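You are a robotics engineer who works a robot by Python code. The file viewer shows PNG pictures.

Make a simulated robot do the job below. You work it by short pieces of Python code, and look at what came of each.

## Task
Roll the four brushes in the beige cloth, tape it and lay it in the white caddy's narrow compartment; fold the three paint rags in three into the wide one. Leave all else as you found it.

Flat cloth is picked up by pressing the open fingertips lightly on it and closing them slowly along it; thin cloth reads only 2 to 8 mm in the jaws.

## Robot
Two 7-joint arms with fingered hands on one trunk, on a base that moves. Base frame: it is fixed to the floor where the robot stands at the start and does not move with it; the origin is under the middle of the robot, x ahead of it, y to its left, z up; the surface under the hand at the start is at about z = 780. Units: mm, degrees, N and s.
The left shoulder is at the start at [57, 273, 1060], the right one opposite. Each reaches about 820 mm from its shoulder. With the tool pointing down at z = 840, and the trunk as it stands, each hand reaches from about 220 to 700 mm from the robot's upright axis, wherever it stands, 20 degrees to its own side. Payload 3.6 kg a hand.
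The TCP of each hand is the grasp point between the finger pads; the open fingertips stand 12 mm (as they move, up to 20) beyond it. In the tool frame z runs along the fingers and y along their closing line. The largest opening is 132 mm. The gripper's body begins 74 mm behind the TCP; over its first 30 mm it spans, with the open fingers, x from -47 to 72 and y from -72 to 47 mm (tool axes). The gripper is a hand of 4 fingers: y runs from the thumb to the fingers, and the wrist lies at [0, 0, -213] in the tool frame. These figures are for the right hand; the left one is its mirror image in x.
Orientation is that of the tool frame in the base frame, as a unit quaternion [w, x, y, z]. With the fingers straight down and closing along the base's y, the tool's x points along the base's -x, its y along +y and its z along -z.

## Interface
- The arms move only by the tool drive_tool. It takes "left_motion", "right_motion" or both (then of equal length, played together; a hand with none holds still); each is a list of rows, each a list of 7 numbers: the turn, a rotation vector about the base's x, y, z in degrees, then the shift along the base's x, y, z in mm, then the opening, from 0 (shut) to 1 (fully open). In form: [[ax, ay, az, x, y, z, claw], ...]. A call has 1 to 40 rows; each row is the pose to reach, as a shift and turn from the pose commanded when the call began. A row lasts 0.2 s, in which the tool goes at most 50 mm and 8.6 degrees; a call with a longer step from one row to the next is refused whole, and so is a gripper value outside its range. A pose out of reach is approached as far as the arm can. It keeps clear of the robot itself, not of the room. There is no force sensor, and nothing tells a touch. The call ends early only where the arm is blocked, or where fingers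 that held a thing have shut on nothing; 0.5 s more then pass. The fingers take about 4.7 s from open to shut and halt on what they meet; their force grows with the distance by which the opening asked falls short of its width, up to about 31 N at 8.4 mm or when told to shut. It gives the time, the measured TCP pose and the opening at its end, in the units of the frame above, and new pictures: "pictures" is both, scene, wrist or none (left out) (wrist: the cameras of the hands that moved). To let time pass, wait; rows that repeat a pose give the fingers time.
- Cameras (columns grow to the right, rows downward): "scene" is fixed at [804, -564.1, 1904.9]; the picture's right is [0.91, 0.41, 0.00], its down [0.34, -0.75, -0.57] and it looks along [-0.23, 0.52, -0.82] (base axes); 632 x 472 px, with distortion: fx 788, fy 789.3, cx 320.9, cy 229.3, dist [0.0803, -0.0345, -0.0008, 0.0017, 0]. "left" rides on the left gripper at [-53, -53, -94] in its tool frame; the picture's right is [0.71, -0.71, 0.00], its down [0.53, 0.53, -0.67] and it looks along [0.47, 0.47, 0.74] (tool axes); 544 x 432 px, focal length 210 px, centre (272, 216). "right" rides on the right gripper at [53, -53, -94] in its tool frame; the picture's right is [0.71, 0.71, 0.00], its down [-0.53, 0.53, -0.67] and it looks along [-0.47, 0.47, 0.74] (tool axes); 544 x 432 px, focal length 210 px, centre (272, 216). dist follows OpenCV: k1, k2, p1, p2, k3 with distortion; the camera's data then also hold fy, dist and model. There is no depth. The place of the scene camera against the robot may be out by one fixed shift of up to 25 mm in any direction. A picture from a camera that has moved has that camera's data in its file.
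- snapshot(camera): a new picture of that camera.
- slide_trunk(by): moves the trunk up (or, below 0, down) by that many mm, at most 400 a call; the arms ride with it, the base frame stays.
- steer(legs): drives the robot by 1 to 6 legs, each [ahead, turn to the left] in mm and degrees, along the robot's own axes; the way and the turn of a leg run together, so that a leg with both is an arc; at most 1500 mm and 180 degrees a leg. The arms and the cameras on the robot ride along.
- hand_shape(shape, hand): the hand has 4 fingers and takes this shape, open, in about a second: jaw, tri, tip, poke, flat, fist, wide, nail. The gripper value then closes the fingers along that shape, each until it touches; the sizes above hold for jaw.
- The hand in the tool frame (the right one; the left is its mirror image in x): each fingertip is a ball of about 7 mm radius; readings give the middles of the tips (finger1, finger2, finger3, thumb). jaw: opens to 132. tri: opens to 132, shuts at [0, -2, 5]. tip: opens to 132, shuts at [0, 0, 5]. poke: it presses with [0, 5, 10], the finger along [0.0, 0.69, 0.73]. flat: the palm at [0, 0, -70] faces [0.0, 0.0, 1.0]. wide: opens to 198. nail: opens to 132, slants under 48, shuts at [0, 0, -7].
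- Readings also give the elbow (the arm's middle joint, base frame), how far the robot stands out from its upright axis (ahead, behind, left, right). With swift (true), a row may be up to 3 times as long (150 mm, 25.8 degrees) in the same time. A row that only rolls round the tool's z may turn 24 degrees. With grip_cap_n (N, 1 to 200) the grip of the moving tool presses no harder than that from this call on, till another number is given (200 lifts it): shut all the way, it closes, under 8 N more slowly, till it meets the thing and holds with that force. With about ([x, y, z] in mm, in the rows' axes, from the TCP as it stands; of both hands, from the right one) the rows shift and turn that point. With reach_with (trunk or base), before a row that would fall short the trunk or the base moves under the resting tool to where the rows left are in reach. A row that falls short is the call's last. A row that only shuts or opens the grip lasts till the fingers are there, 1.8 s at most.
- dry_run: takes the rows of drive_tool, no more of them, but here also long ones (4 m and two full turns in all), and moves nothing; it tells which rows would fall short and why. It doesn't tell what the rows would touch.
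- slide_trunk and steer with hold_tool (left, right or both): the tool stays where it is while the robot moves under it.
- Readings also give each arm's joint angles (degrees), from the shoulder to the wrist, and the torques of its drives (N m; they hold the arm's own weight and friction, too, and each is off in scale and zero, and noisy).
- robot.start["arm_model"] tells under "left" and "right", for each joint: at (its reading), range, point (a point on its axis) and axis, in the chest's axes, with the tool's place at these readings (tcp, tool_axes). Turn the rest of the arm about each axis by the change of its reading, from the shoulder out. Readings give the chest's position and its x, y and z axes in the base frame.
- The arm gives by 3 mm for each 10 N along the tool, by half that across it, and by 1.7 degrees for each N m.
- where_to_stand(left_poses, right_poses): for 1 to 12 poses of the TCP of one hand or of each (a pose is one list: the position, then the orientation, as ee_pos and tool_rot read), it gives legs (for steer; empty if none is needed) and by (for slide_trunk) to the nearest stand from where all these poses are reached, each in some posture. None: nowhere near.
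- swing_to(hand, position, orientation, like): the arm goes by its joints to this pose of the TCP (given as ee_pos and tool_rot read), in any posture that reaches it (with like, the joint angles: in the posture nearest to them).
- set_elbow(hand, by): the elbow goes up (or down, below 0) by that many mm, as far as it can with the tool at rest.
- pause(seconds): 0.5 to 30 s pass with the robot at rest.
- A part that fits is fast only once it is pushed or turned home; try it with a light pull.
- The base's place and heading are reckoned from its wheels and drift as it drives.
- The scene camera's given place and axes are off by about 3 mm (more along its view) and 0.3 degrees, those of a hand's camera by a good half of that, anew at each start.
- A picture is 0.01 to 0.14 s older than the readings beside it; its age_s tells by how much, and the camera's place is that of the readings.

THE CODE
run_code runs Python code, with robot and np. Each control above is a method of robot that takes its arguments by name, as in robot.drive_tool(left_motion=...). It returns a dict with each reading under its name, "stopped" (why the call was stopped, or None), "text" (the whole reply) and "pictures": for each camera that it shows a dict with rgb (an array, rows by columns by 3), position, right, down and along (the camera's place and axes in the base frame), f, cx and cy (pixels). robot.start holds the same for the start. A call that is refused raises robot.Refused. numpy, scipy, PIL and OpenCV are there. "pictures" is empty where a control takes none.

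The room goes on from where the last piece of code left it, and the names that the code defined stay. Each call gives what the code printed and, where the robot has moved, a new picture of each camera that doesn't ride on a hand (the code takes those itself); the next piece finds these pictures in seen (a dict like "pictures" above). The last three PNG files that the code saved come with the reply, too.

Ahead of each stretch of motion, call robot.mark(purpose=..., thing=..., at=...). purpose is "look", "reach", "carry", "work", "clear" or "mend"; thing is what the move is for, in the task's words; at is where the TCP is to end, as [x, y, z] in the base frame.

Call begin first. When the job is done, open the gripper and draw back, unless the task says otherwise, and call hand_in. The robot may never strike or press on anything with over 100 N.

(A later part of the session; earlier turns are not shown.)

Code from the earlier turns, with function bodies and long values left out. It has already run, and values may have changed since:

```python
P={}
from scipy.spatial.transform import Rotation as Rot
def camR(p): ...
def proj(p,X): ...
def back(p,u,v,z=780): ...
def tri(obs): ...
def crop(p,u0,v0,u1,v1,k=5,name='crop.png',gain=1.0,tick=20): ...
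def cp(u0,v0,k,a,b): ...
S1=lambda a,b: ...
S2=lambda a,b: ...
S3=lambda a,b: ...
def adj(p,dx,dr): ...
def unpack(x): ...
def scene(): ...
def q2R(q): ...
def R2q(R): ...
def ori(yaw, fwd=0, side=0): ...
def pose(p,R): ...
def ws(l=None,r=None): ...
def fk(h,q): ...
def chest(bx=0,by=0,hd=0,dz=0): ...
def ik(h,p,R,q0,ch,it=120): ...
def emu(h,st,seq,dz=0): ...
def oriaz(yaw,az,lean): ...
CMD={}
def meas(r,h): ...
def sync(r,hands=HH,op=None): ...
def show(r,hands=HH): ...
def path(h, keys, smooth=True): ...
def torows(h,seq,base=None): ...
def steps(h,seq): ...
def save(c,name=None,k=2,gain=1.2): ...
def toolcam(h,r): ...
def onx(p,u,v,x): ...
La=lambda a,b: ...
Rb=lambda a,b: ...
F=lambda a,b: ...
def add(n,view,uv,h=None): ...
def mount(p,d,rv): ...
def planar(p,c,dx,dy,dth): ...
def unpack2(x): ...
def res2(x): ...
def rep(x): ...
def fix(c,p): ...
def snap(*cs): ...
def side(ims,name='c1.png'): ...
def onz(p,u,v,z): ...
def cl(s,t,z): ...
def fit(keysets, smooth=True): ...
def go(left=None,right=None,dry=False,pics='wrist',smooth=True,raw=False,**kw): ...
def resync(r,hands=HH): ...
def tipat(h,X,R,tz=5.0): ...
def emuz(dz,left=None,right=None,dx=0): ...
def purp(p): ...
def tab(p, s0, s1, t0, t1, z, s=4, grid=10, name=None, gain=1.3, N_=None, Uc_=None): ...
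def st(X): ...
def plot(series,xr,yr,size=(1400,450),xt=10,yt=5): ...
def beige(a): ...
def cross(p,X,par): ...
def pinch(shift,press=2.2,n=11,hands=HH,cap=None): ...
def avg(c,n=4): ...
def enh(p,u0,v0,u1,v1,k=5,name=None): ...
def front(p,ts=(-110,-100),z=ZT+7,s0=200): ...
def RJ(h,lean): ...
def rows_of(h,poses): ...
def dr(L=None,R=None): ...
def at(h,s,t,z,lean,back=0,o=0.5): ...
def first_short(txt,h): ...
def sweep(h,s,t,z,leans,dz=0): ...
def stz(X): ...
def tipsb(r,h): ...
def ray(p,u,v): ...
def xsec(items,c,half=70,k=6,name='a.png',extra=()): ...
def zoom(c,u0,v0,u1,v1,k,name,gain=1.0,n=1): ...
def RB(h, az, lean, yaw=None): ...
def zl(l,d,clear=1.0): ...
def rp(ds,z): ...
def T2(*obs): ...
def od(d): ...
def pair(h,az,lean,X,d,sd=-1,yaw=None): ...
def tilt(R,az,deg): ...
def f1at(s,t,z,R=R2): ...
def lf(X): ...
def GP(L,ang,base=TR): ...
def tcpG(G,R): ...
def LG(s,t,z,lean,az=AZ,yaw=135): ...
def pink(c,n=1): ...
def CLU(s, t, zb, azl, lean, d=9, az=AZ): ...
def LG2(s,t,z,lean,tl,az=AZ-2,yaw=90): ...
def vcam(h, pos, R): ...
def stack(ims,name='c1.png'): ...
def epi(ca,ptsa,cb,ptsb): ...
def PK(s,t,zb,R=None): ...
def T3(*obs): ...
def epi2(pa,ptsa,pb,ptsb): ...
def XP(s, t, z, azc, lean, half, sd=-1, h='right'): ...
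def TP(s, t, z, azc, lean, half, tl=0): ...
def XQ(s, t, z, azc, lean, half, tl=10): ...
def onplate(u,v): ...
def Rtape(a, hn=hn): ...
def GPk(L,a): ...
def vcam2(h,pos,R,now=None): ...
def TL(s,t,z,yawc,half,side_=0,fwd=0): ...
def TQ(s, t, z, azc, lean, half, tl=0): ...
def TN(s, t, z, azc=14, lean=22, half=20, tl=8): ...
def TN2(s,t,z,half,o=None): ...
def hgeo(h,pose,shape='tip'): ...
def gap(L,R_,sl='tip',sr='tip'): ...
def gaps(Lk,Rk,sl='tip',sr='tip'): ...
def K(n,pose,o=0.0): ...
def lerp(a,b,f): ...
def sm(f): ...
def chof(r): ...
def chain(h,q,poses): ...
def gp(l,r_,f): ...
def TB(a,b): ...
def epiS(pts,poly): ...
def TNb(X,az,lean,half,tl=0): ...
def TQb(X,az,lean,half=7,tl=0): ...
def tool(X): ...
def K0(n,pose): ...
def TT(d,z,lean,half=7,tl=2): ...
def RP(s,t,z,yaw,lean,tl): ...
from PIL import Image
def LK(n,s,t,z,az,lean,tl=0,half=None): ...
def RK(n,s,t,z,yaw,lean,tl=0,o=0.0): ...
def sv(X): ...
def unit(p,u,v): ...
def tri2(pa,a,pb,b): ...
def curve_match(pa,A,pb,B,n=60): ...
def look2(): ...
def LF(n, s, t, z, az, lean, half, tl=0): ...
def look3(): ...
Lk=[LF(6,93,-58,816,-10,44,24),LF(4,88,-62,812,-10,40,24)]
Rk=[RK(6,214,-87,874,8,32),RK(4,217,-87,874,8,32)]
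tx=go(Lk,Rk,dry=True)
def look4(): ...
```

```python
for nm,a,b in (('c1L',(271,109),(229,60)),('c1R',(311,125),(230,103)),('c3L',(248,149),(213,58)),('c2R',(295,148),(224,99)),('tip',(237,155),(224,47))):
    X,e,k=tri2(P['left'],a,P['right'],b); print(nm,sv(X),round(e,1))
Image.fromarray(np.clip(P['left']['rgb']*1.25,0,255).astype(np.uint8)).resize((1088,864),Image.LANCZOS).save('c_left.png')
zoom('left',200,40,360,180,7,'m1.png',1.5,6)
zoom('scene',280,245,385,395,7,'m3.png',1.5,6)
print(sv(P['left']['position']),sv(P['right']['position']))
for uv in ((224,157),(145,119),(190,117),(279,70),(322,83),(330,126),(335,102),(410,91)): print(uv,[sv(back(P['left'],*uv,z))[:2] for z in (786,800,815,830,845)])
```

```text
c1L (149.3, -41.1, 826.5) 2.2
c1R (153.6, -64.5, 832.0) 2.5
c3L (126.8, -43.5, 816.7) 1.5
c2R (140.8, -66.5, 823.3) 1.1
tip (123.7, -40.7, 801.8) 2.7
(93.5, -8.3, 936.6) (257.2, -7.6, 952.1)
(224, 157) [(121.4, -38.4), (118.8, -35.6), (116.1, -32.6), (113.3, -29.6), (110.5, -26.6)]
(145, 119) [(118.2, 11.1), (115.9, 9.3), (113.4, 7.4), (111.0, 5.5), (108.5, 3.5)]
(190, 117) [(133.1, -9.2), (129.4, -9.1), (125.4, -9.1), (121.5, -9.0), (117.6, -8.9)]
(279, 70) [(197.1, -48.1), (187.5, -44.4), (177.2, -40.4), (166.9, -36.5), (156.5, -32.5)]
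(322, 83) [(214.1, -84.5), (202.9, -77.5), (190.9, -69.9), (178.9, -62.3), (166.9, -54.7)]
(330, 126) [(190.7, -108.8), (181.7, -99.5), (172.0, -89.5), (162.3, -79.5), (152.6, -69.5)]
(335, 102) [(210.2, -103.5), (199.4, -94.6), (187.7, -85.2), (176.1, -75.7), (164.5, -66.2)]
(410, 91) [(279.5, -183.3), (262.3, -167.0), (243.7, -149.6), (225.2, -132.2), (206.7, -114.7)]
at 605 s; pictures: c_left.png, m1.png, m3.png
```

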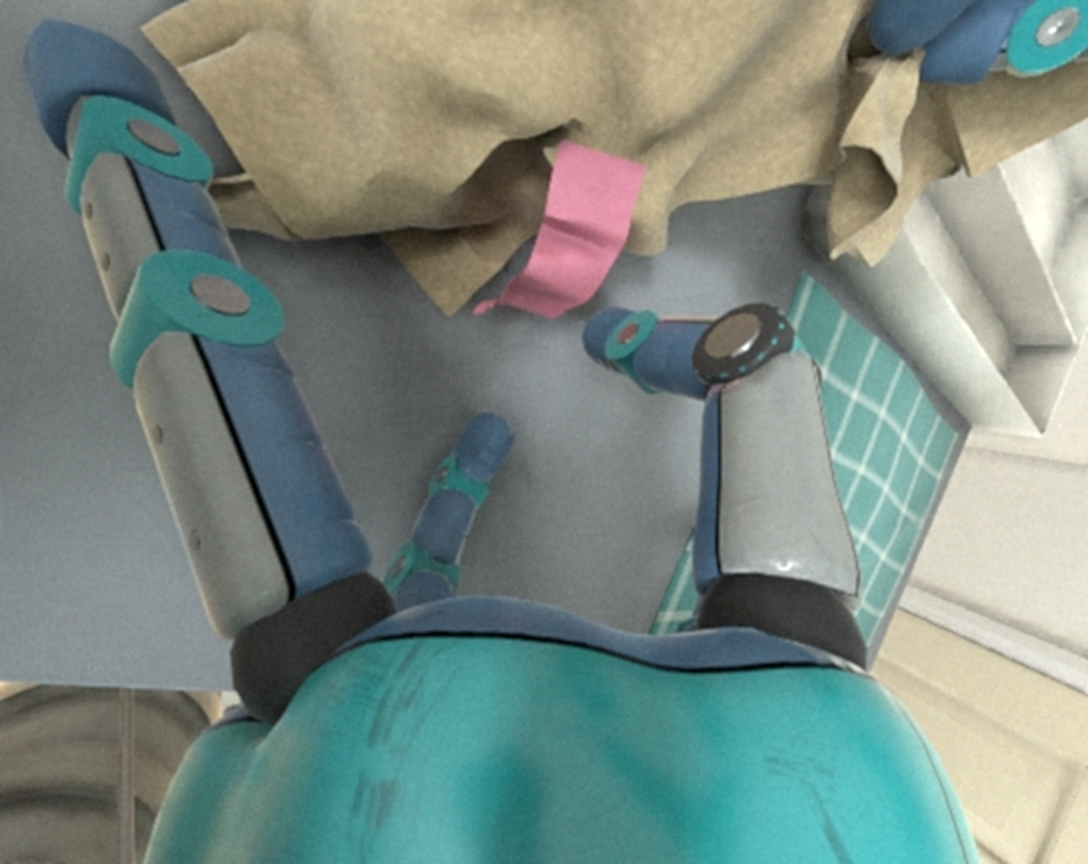

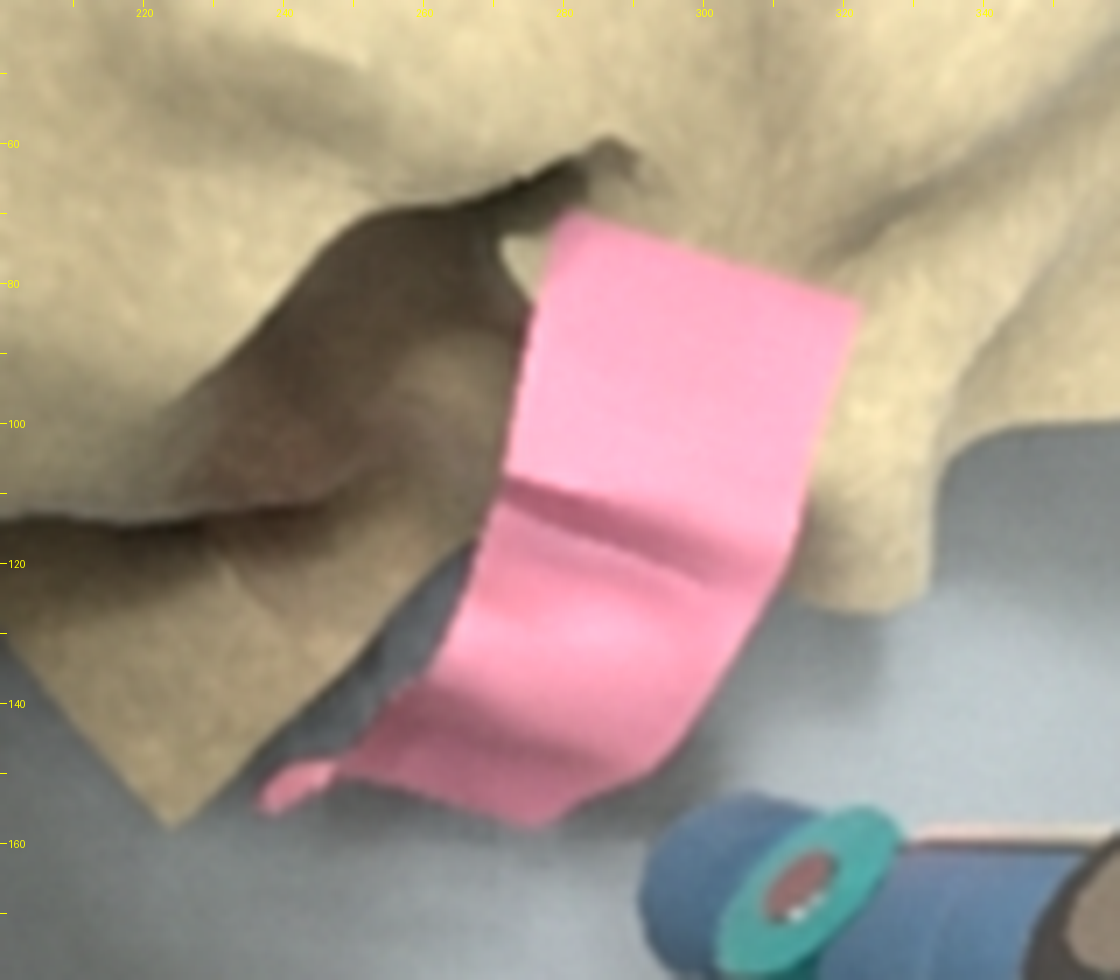

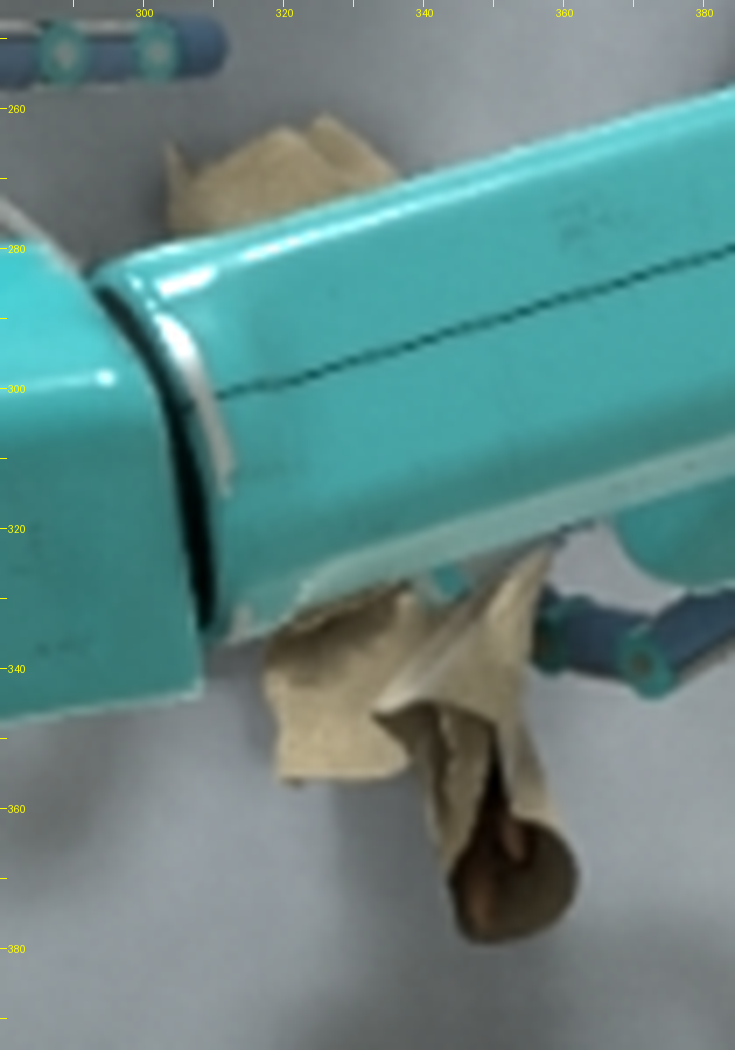

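```python
pL,RL,_=CMD['left']
for nm,a,b in (('dj',(221,237),(165,48)),('mj',(199.5,281),(127,34))):
    X,e,k=tri2(P['left'],a,P['right'],b); print(nm,sv(X),round(e,1),np.round(RL.inv().apply(X-pL),1))
for uv in ((350,379),(362,369),(344,370),(350,360),(320,355),(333,346)): print(uv,[sv(back(P['scene'],*uv,z))[:2] for z in (815,830,845,860,875)])
Image.fromarray(np.clip(P['right']['rgb']*1.4,0,255).astype(np.uint8)).resize((1088,864),Image.LANCZOS).save('c_right.png')
g=hgeo('left',(np.zeros(3),Rot.identity() if 'Rot' in globals() else RL*RL.inv(),0.3),'tip')
print(type(g), np.shape(g[0]) if isinstance(g,tuple) else np.shape(g))
print(np.round(g[0] if isinstance(g,tuple) else g)[:60].tolist())
```

```text
dj (73.1, -49.1, 815.1) 2.4 [-10.1  35.   -8.7]
mj (50.2, -43.5, 829.5) 2.2 [-11.7  43.7 -34.9]
(350, 379) [(240.2, -148.6), (241.6, -155.1), (243.0, -161.6), (244.4, -168.2), (245.8, -174.7)]
(362, 369) [(252.9, -127.8), (254.1, -134.6), (255.4, -141.4), (256.6, -148.3), (257.8, -155.1)]
(344, 370) [(227.6, -137.4), (229.2, -144.1), (230.8, -150.8), (232.3, -157.5), (233.9, -164.2)]
(350, 360) [(231.7, -119.1), (233.2, -126.0), (234.8, -133.0), (236.3, -139.9), (237.8, -146.9)]
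(320, 355) [(186.0, -124.7), (188.2, -131.6), (190.3, -138.4), (192.4, -145.3), (194.6, -152.2)]
(333, 346) [(200.5, -104.5), (202.5, -111.6), (204.4, -118.8), (206.4, -125.9), (208.3, -133.1)]
<class 'tuple'> (98, 3)
[[0.0, 33.0, -100.0], [0.0, 36.0, -92.0], [0.0, 39.0, -83.0], [0.0, 42.0, -75.0], [0.0, 45.0, -66.0], [0.0, 48.0, -58.0], [0.0, 52.0, -49.0], [0.0, 52.0, -49.0], [0.0, 49.0, -43.0], [0.0, 47.0, -38.0], [0.0, 45.0, -32.0], [0.0, 42.0, -26.0], [0.0, 40.0, -20.0], [0.0, 38.0, -14.0], [0.0, 38.0, -14.0], [0.0, 36.0, -11.0], [0.0, 34.0, -8.0], [0.0, 32.0, -5.0], [0.0, 30.0, -2.0], [0.0, 29.0, 1.0], [0.0, 27.0, 4.0], [0.0, -33.0, -100.0], [0.0, -36.0, -92.0], [0.0, -39.0, -83.0], [0.0, -42.0, -75.0], [0.0, -45.0, -66.0], [0.0, -48.0, -58.0], [0.0, -52.0, -49.0], [0.0, -52.0, -49.0], [0.0, -49.0, -43.0], [0.0, -47.0, -38.0], [0.0, -45.0, -32.0], [0.0, -42.0, -26.0], [0.0, -40.0, -20.0], [0.0, -38.0, -14.0], [0.0, -38.0, -14.0], [0.0, -36.0, -11.0], [0.0, -34.0, -8.0], [0.0, -32.0, -5.0], [0.0, -30.0, -2.0], [0.0, -29.0, 1.0], [0.0, -27.0, 4.0], [33.0, 0.0, -100.0], [39.0, 0.0, -93.0], [45.0, 0.0, -85.0], [50.0, 0.0, -78.0], [56.0, 0.0, -71.0], [62.0, 0.0, -63.0], [68.0, 0.0, -56.0], [68.0, 0.0, -56.0], [70.0, 0.0, -51.0], [73.0, 0.0, -45.0], [75.0, 0.0, -40.0], [77.0, 0.0, -35.0], [80.0, 0.0, -29.0], [82.0, 0.0, -24.0], [82.0, 0.0, -24.0], [84.0, 0.0, -21.0], [86.0, 0.0, -18.0], [88.0, 0.0, -16.0]]
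at 605 s; pictures: c_right.png
```

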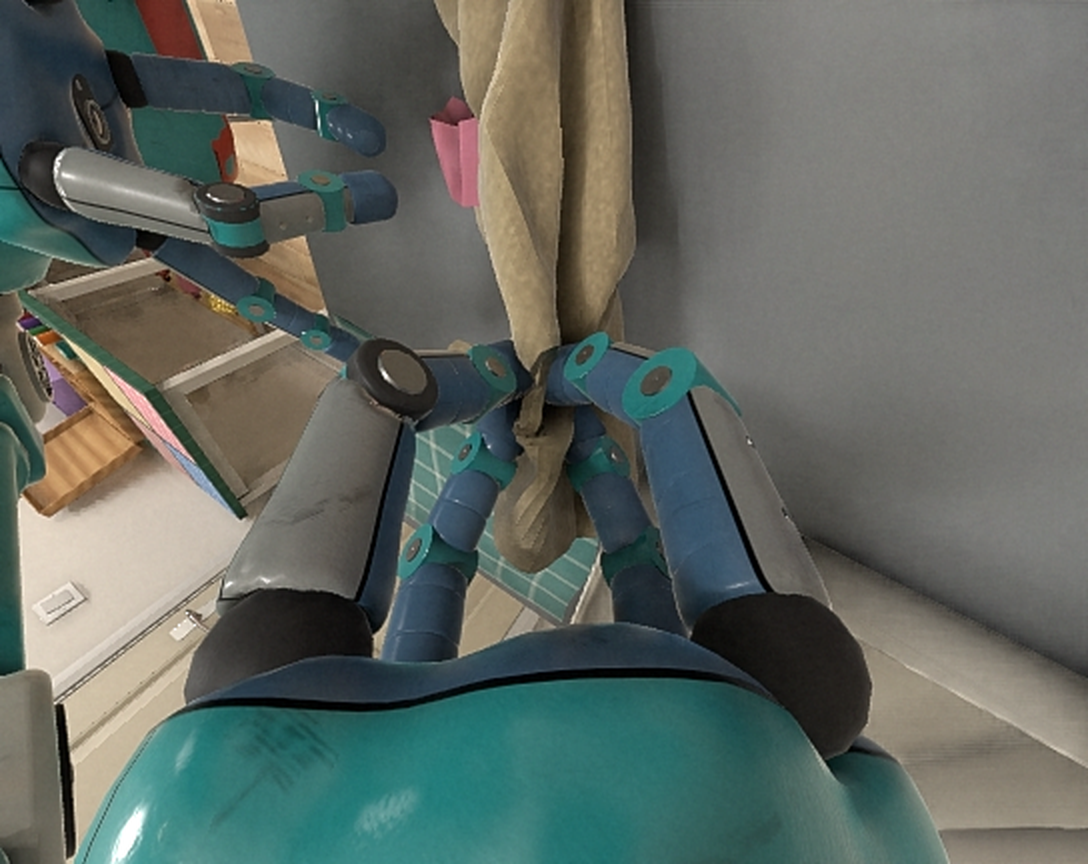

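```python
import io,contextlib
def qdry(L,R_=None,**kw):
    with contextlib.redirect_stdout(io.StringIO()):
        return go(L,R_,dry=True,**kw)
for tlR in (0,10,18):
  for az,tl in ((-5,0),(-5,6),(0,4)):
    Lk=[LF(7,110,-55,829,-8,58,42,tl),LF(5,138,-55,822,az,64,44,tl),LF(5,165,-52,809,az,68,45,tl),LF(5,190,-49,800,az,70,45,tl),LF(4,210,-46,802,az,70,45,tl),LF(3,210,-46,812,az,70,45,tl)]
    Rk=[RK(7,217,-87,888,8,30,tlR),RK(22,217,-87,888,8,30,tlR)]
    tx=qdry(Lk,Rk)
    print(tlR,az,tl,tx[:110].replace('\n',' '),[round(gap(k[1:],Rk[0][1:],'tip','jaw')[0],1) for k in Lk], gap(Lk[-1][1:],Rk[0][1:],'tip','jaw')[1:])
```

```text
0 -5 0 every row is in reach left fingertips at the last pose, as now bent (base frame): [[629.0, 85.0, 858.0], [636. [37.8, 17.4, 6.6, 4.4, -1.0, -4.6] (array([240., -49., 897.]), array([244., -62., 899.]))
0 -5 6 every row is in reach left fingertips at the last pose, as now bent (base frame): [[628.0, 89.0, 848.0], [636. [38.9, 20.8, 13.5, 12.2, 6.6, 2.4] (array([241., -40., 896.]), array([249., -59., 903.]))
0 0 4 every row is in reach left fingertips at the last pose, as now bent (base frame): [[620.0, 88.0, 852.0], [635. [38.4, 21.5, 13.4, 11.2, 6.0, 2.3] (array([240., -40., 897.]), array([249., -59., 903.]))
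10 -5 0 every row is in reach left fingertips at the last pose, as now bent (base frame): [[629.0, 85.0, 858.0], [636. [39.5, 19.9, 10.2, 6.6, 1.6, -1.6] (array([240., -49., 897.]), array([245., -64., 902.]))
10 -5 6 every row is in reach left fingertips at the last pose, as now bent (base frame): [[628.0, 89.0, 848.0], [636. [40.9, 23.9, 17.6, 13.7, 9.9, 6.4] (array([241., -40., 896.]), array([250., -61., 906.]))
10 0 4 every row is in reach left fingertips at the last pose, as now bent (base frame): [[620.0, 88.0, 852.0], [635. [40.3, 24.7, 17.4, 13.7, 9.2, 6.3] (array([240., -40., 897.]), array([250., -61., 906.]))
18 -5 0 every row is in reach left fingertips at the last pose, as now bent (base frame): [[629.0, 85.0, 858.0], [636. [41.0, 22.1, 12.4, 7.8, 3.7, 1.2] (array([238., -48., 899.]), array([245., -66., 905.]))
18 -5 6 every row is in reach left fingertips at the last pose, as now bent (base frame): [[628.0, 89.0, 848.0], [636. [42.8, 26.5, 20.2, 15.3, 12.4, 9.5] (array([241., -40., 896.]), array([245., -66., 905.]))
18 0 4 every row is in reach left fingertips at the last pose, as now bent (base frame): [[620.0, 88.0, 852.0], [635. [42.1, 27.3, 20.3, 15.2, 11.4, 9.0] (array([238., -40., 899.]), array([245., -66., 905.]))
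at 605 s; pictures: scene
```

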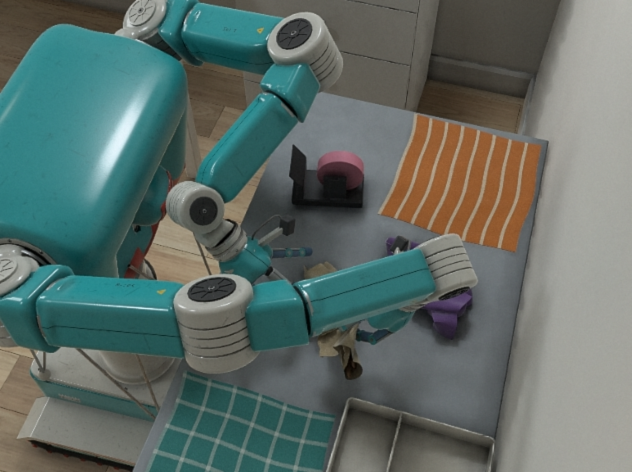

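```python
Lk=[LF(9,108,-55,828,-5,58,42,4)]
Rk=[RK(9,217,-87,886,8,30,10)]
tx=go(Lk,Rk,dry=True)
def look5():
    snap()
    zoom('left',60,40,400,330,3,'m1.png',1.4,4)
    zoom('right',130,0,340,190,5,'m2.png',1.7,4)
if tx.startswith('every'):
    robot.mark(purpose='reach',thing='tape on the beige cloth roll',at=[float(x) for x in Lk[-1][1]])
    r=go(Lk,Rk,pics='none'); look5()
```

```text
9 rows {'left': (np.float64(4.8), np.float64(2.1)), 'right': (np.float64(1.3), np.float64(1.1))}
every row is in reach
left fingertips at the last pose, as now bent (base frame): [[536.0, 68.0, 863.0], [538.0, -30.0, 842.0], [540.0, -124.0, 877.0], [563.0, -27.0, 883.0]]
right fingertips at the last pose, as now bent (base frame): [[641.0, -44.0, 881.0], [645.0, -55.0, 877.0], [635.0, -57.0, 885.0], [629.0, -46.0, 887.0]]
t 607.0 stopped None
left pos [546.2 -28.2 865.9] d [ 0.4  0.  -0. ] rot err [0.1 0.2 0.1] w 69.4 q [ 125.   14.  -87.  112. -127.   92.  124.] tq [10.49, 4.98, 4.63, -2.07, -0.38, 0.32, 0.19]
   tips [[-95.9, 0.1, -9.2], [0.0, 41.1, 5.1], [95.7, 0.5, -9.0], [-0.2, -42.3, 4.7]]
right pos [640.5 -50.5 885.9] d [ 1.2  0.5 -0.1] rot err [ 0.  -0.  -0.2] w 7.0 q [ 116.   38.  -99.   54.  142. -108.   77.] tq [18.92, 5.17, 2.63, -1.65, 0.28, -0.2, 0.08]
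   tips [[7.8, 0.3, 3.8], [-0.2, 9.8, 5.0], [-7.0, 0.1, 4.4], [0.1, -9.7, 5.1]]
at 607 s; pictures: scene, m1.png, m2.png
```

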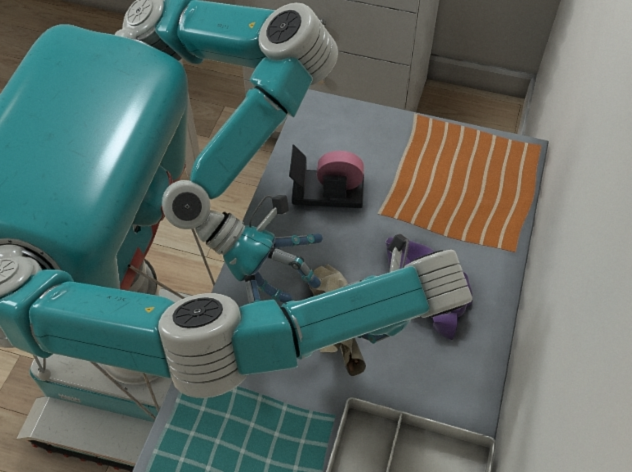

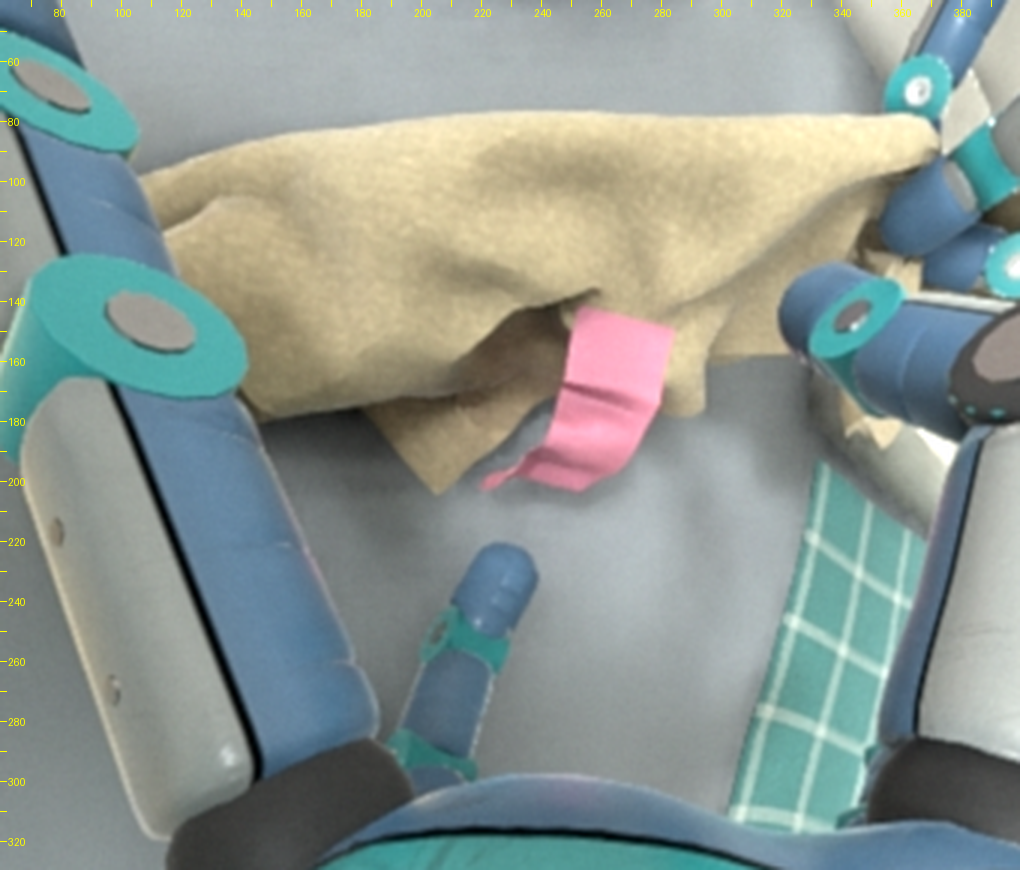

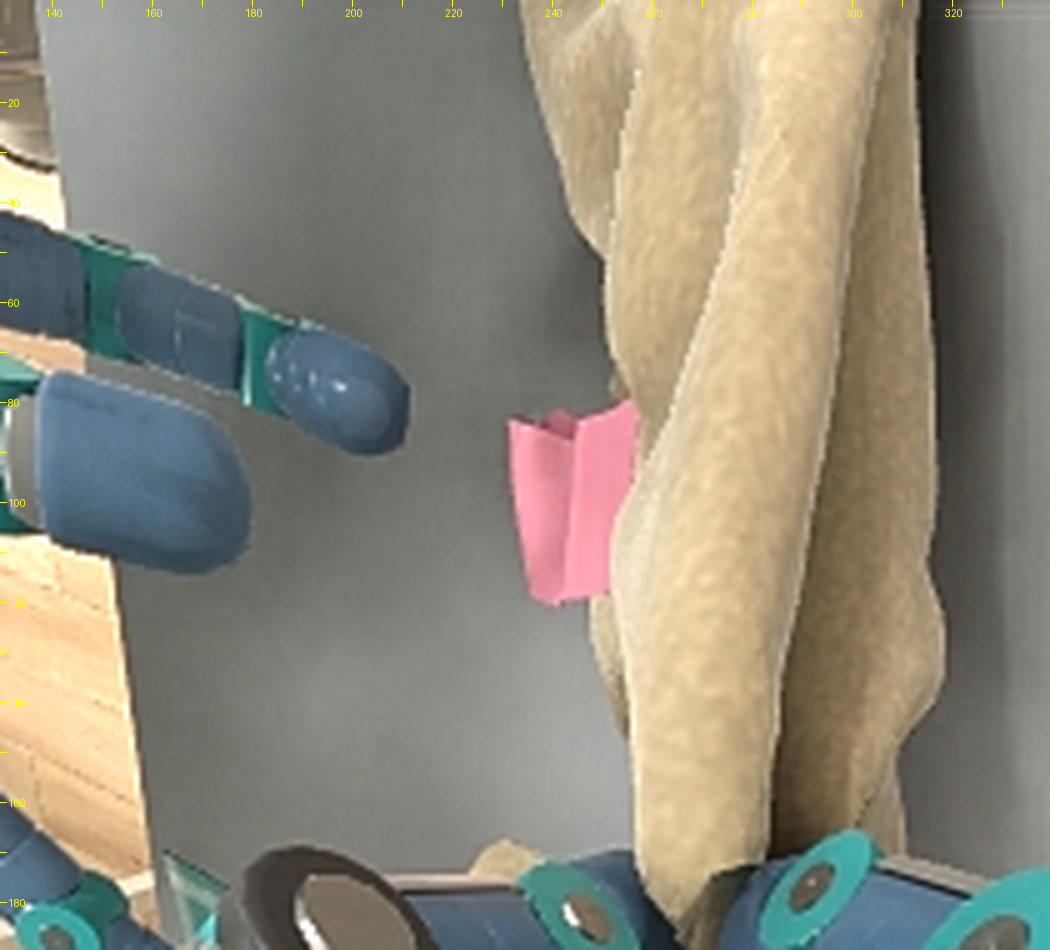

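```python
for nm,a,b in (('endL',(252,142),(257,79)),('c1L',(247,168),(245,84)),('c1R',(277,178),(243,119)),('c3L',(233,194),(231,84)),('c2R',(268,196),(237,120)),('tip',(220,202),(241,81)),('f2',(227,232),(202,80))):
    X,e,k=tri2(P['left'],a,P['right'],b); print(nm,sv(X),round(e,1))
for uv in ((205,204),(252,203),(295,177),(310,158)): print(uv,[sv(back(P['left'],*uv,z))[:2] for z in (786,795,805,815,830,845)])
```

```text
endL (169.1, -37.5, 841.1) 0.5
c1L (154.7, -44.2, 833.9) 1.2
c1R (160.1, -66.3, 839.9) 2.4
c3L (135.8, -47.4, 825.1) 0.8
c2R (148.2, -71.0, 830.6) 1.5
tip (131.7, -46.8, 807.6) 1.4
f2 (108.7, -51.7, 828.9) 1.4
(205, 204) [(130.6, -44.7), (128.0, -41.8), (125.1, -38.6), (122.2, -35.4), (117.8, -30.6), (113.5, -25.7)]
(252, 203) [(155.1, -86.2), (151.2, -81.1), (146.8, -75.5), (142.5, -69.8), (136.0, -61.4), (129.5, -52.9)]
(295, 177) [(213.9, -127.2), (206.9, -120.0), (199.1, -111.9), (191.3, -103.9), (179.7, -91.8), (168.0, -79.7)]
(310, 158) [(252.5, -140.5), (243.5, -132.6), (233.4, -123.8), (223.4, -114.9), (208.3, -101.7), (193.2, -88.4)]
at 607 s; pictures: none, as the robot has not moved
```

```python
Lk=[LF(4,128,-59,825,-2,62,44,4),LF(6,158,-53,815,0,67,45,4)]
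tx=go(Lk,None,dry=True)
if tx.startswith('every'):
    robot.mark(purpose='work',thing='tape round the beige cloth roll',at=[float(x) for x in Lk[-1][1]])
    r=go(Lk,None,pics='none'); snap()
    zoom('left',110,110,350,310,5,'m1.png',1.6,4)
    zoom('right',130,0,340,190,5,'m2.png',1.7,4)
```

```text
10 rows {'left': (np.float64(5.3), np.float64(1.3))}
every row is in reach
left fingertips at the last pose, as now bent (base frame): [[571.0, 75.0, 854.0], [579.0, -23.0, 818.0], [592.0, -115.0, 868.0], [611.0, -14.0, 894.0]]
t 609.7 stopped None
left pos [589.9 -19.  857.8] d [-0.   0.3 -0.3] rot err [-0.2  0.1 -0.4] w 74.5 q [ 119.   11.  -90.  106. -140.   98.  124.] tq [11.98, 6.01, 4.61, -1.18, -0.44, 0.29, 0.09]
   tips [[-95.9, 0.1, -9.2], [0.3, 44.4, 4.9], [95.7, 0.5, -9.0], [0.5, -44.5, 4.9]]
at 610 s; pictures: scene, m1.png, m2.png
```

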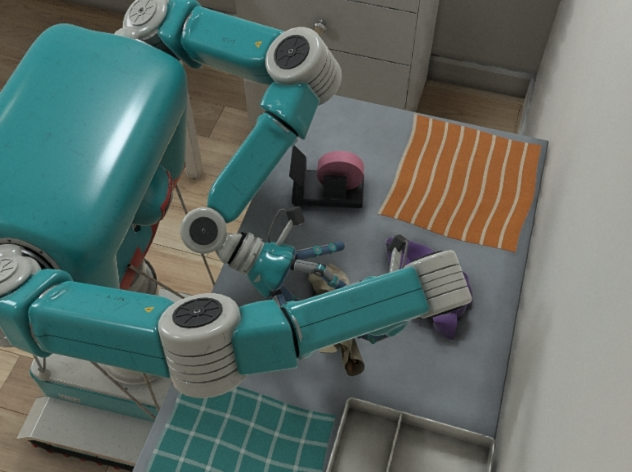

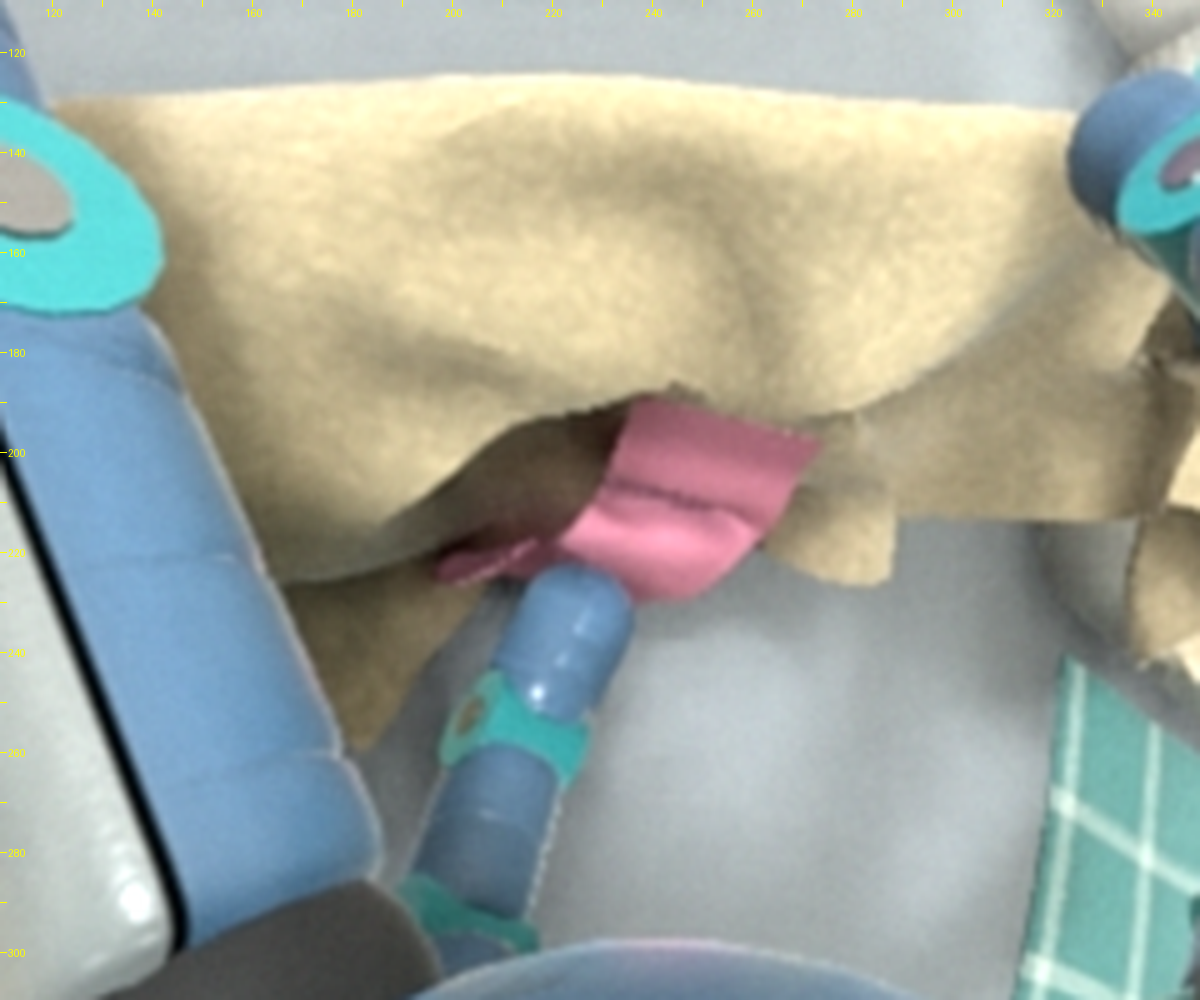

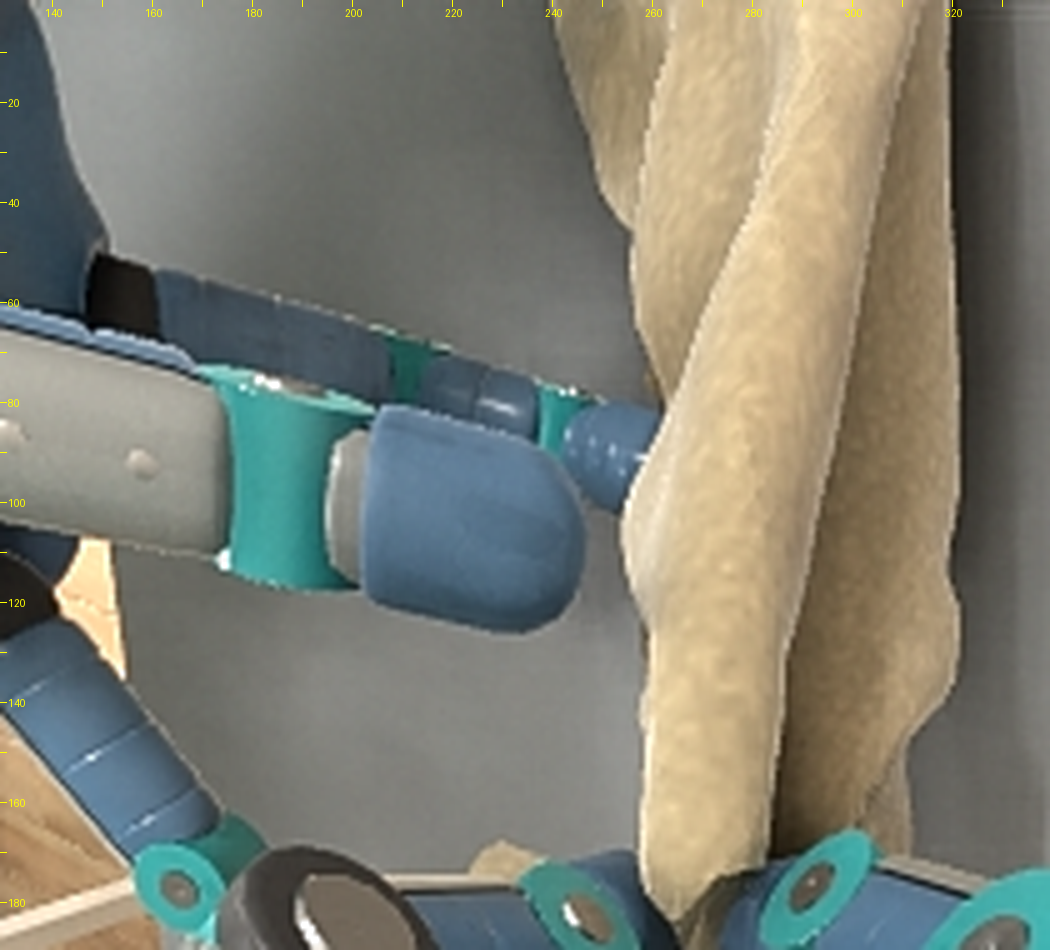

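```python
def at_s(p,uv,s):
    d=unit(p,*uv); o=p['position']; a=np.array(stz(o),float); b=np.array(stz(o+d*100),float); k=(s-a[0])/(b[0]-a[0]); return tuple(round(float(x)) for x in a+k*(b-a))
for nm,uv in dict(endL=(236,189),endR=(273,198),c1L=(230,207),c1R=(263,216),c2L=(221,217),c2R=(248,228),tip=(197,224),f2=(223,233),hemR=(300,213),corner=(180,259)).items():
    print(nm,[at_s(P['left'],uv,s) for s in (140,158,165,172,180,190)])
print(sv(P['left']['position']))
zoom('left',180,170,300,270,10,'m1.png',2.0,10)
```

```text
endL [(140, -10, 892), (158, -22, 866), (165, -26, 856), (172, -31, 846), (180, -36, 835), (190, -42, 821)]
endR [(140, -18, 900), (158, -34, 878), (165, -40, 870), (172, -46, 862), (180, -53, 852), (190, -61, 840)]
c1L [(140, -16, 882), (158, -30, 850), (165, -36, 838), (172, -41, 826), (180, -47, 812), (190, -55, 795)]
c1R [(140, -24, 890), (158, -43, 863), (165, -50, 852), (172, -57, 842), (180, -66, 830), (190, -76, 815)]
c2L [(140, -19, 871), (158, -35, 835), (165, -41, 821), (172, -47, 807), (180, -54, 790), (190, -63, 770)]
c2R [(140, -28, 877), (158, -49, 843), (165, -58, 830), (172, -66, 817), (180, -75, 802), (190, -87, 783)]
tip [(140, -18, 853), (158, -34, 806), (165, -40, 788), (172, -46, 770), (180, -53, 749), (190, -61, 723)]
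f2 [(140, -28, 860), (158, -49, 817), (165, -57, 800), (172, -65, 783), (180, -74, 764), (190, -86, 740)]
hemR [(140, -27, 903), (158, -47, 883), (165, -55, 875), (172, -63, 868), (180, -72, 859), (190, -83, 848)]
corner [(140, -46, 771), (158, -77, 681), (165, -89, 646), (172, -101, 611), (180, -114, 570), (190, -131, 520)]
(106.5, 10.5, 939.4)
at 610 s; pictures: m1.png
```

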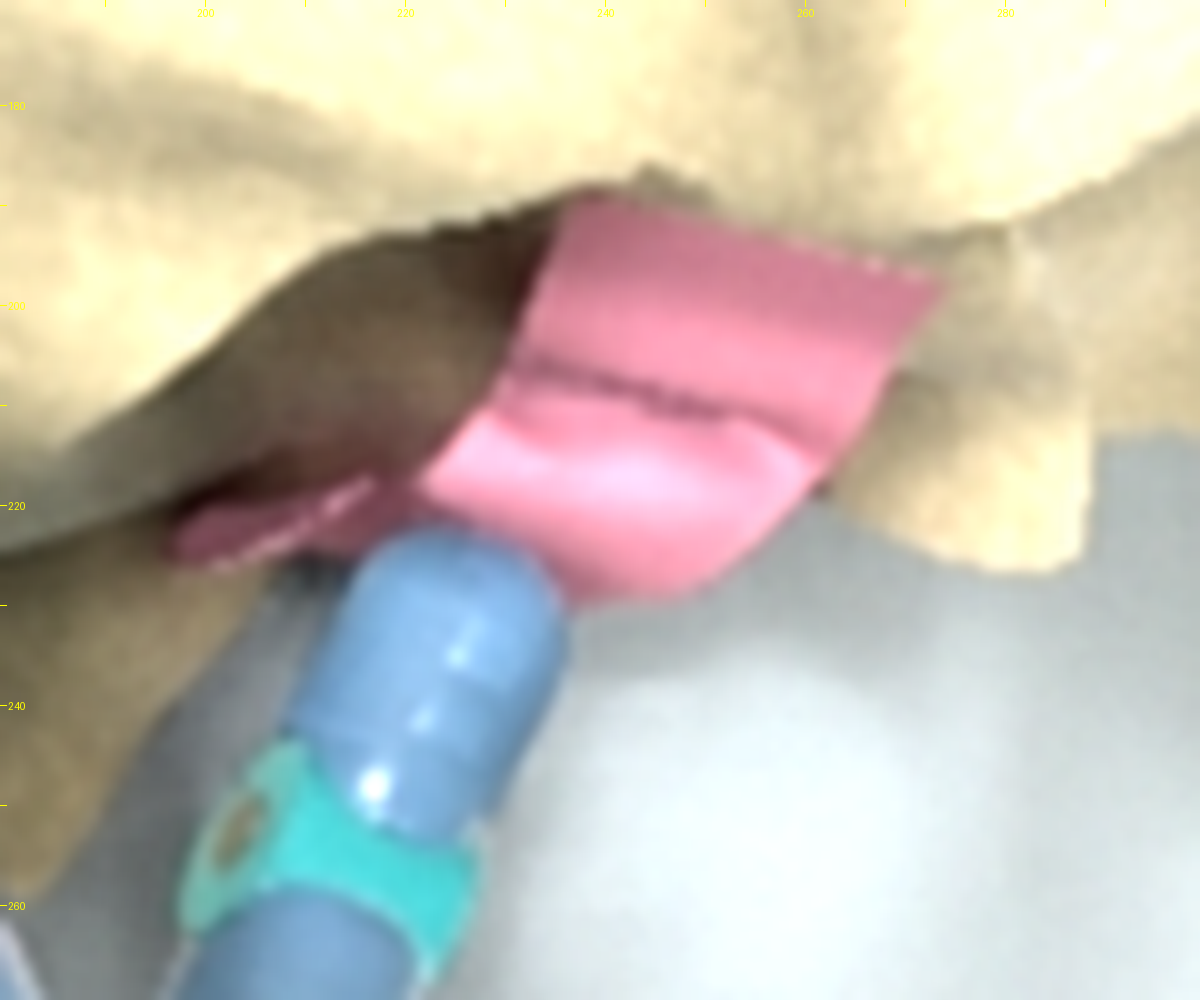

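```python
Lk=[LF(4,173,-59,810,0,69,45,6),LF(5,193,-61,807,0,70,45,8)]
Rp=(CMD['right'][0],CMD['right'][1],0.0)
print([round(gap(k[1:],Rp,'tip','jaw')[0],1) for k in Lk+[LF(5,210,-58,808,0,70,45,10)]])
tx=go(Lk,None,dry=True)
def look6():
    snap()
    zoom('left',110,130,350,330,5,'m1.png',1.8,6)
    zoom('right',170,0,380,190,5,'m2.png',1.9,4)
if tx.startswith('every'):
    robot.mark(purpose='work',thing='tape round the beige cloth roll',at=[float(x) for x in Lk[-1][1]])
    r=go(Lk,None,pics='none'); look6()
```

```text
[10.6, 5.4, 4.4]
9 rows {'left': (np.float64(4.1), np.float64(0.7))}
every row is in reach
left fingertips at the last pose, as now bent (base frame): [[604.0, 73.0, 840.0], [614.0, -28.0, 807.0], [624.0, -116.0, 867.0], [642.0, -13.0, 889.0]]
t 611.7 stopped None
left pos [623.4 -20.9 849.8] d [ 0.4 -0.4 -0.6] rot err [ 0.2  0.2 -0.2] w 74.9 q [ 116.   10.  -93.  100. -146.   94.  126.] tq [11.78, 5.67, 4.39, -0.98, -0.51, 0.23, 0.14]
   tips [[-95.9, 0.1, -9.2], [0.3, 44.4, 4.9], [95.7, 0.5, -9.0], [0.5, -44.5, 4.9]]
at 613 s; pictures: scene, m1.png, m2.png
```

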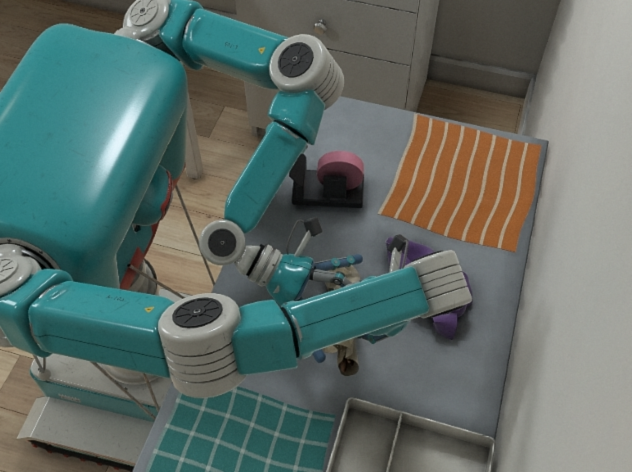

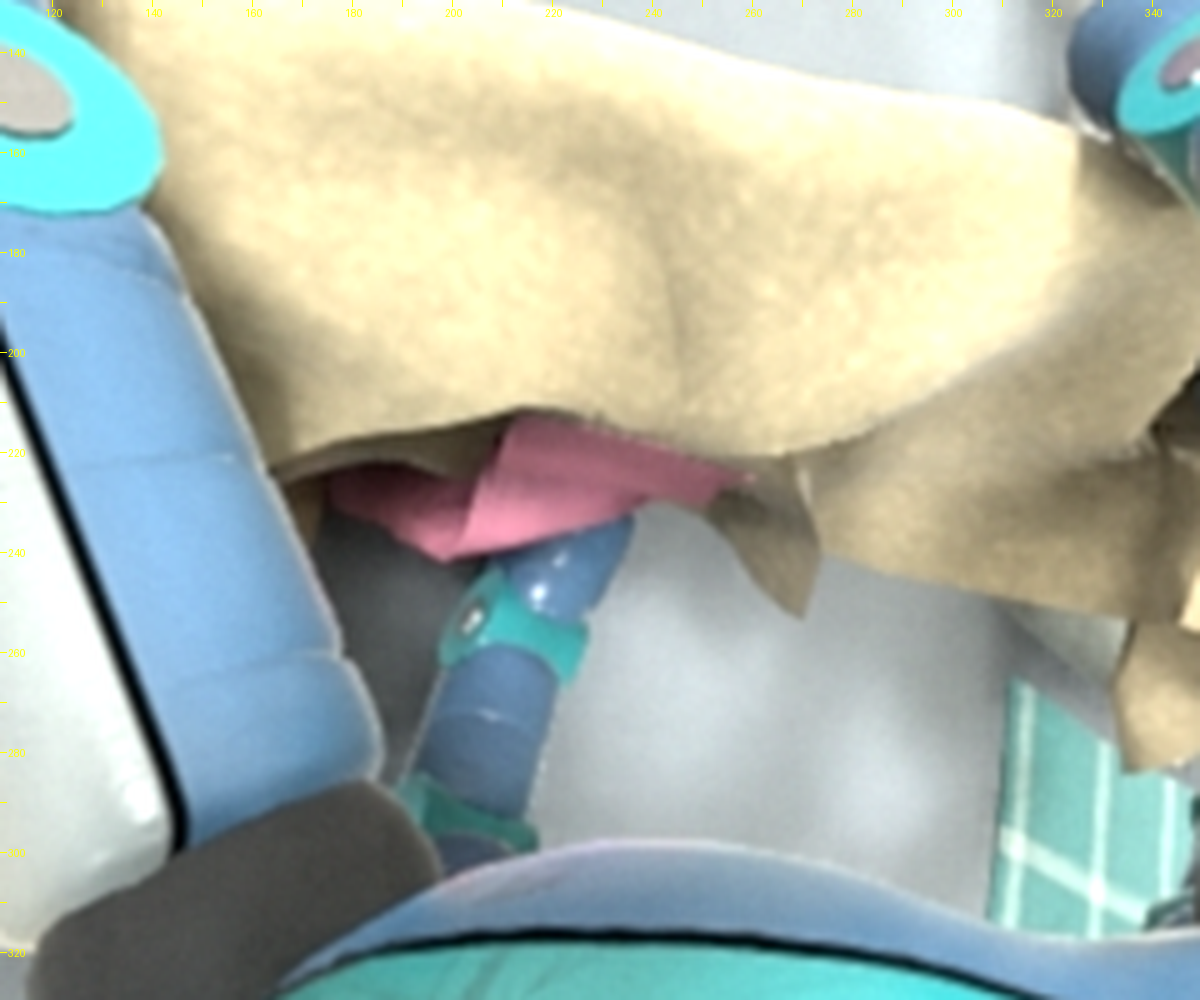

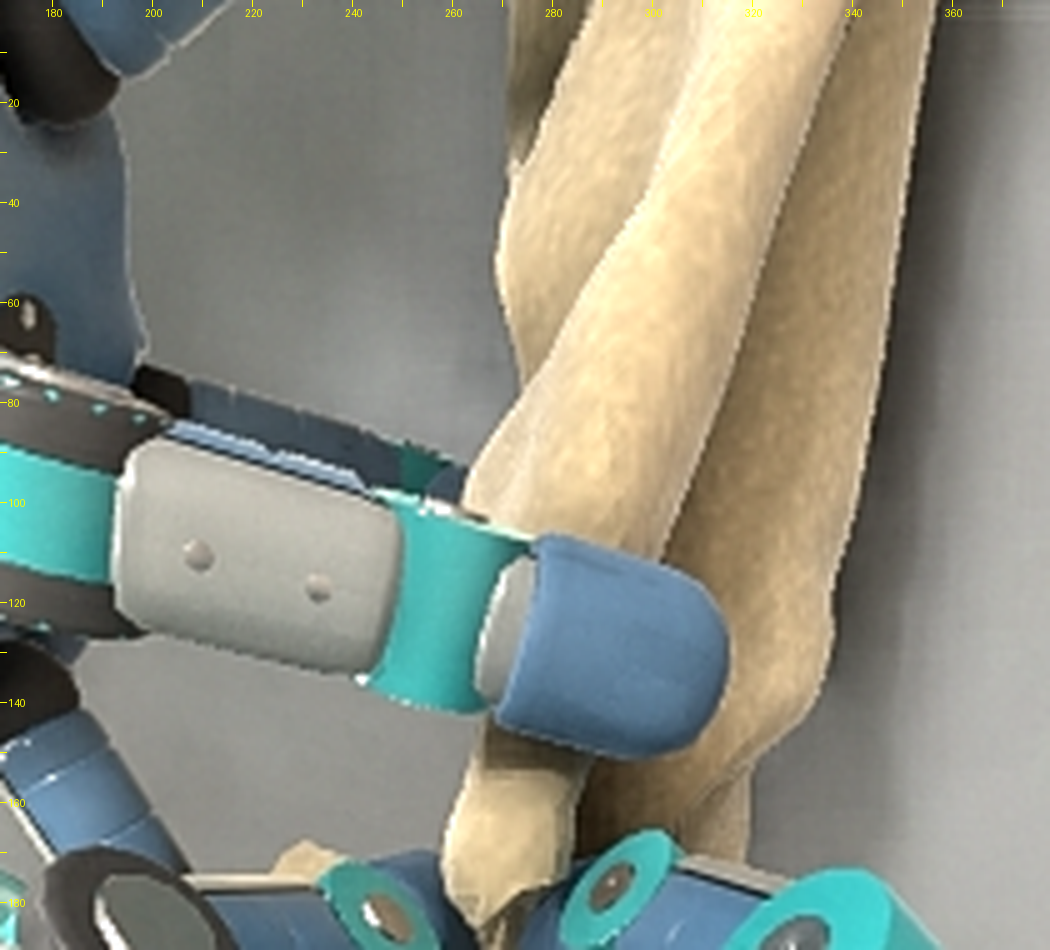

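```python
for nm,uv in dict(endL=(211,213),endR=(260,225),c2L=(197,242),c2R=(236,231),tip=(176,228),tip2=(180,222),f2=(223,233),hemR=(290,243),bulge=(270,252)).items():
    print(nm,[sv(back(P['left'],*uv,z))[:2] for z in (786,800,814,825,840)])
print(sv(P['left']['position']))
zoom('left',160,190,280,280,10,'m1.png',2.2,12)
Image.fromarray(np.clip(P['left']['rgb']*1.25,0,255).astype(np.uint8)).resize((1088,864),Image.LANCZOS).save('c_left.png')
zoom('scene',295,240,395,390,7,'m3.png',1.5,6)
```

```text
endL [(212.5, -52.3), (204.6, -46.0), (196.8, -39.7), (190.6, -34.7), (182.1, -28.0)]
endR [(233.3, -102.7), (223.3, -91.3), (213.3, -79.8), (205.5, -70.8), (194.8, -58.6)]
c2L [(187.0, -52.5), (181.7, -46.2), (176.4, -39.8), (172.3, -34.9), (166.6, -28.1)]
c2R [(212.6, -79.7), (204.7, -70.6), (196.8, -61.5), (190.6, -54.3), (182.2, -44.6)]
tip [(187.8, -34.8), (182.5, -30.3), (177.1, -25.8), (172.9, -22.2), (167.1, -17.3)]
tip2 [(192.9, -35.2), (187.0, -30.6), (181.1, -26.0), (176.5, -22.4), (170.2, -17.5)]
f2 [(204.2, -69.0), (197.2, -60.9), (190.2, -52.9), (184.6, -46.6), (177.1, -38.1)]
hemR [(240.4, -151.7), (229.7, -135.3), (219.0, -118.9), (210.5, -106.0), (199.1, -88.4)]
bulge [(215.9, -125.3), (207.7, -111.6), (199.4, -97.8), (193.0, -87.0), (184.2, -72.3)]
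(135.0, 9.9, 923.8)
at 613 s; pictures: m1.png, c_left.png, m3.png
```

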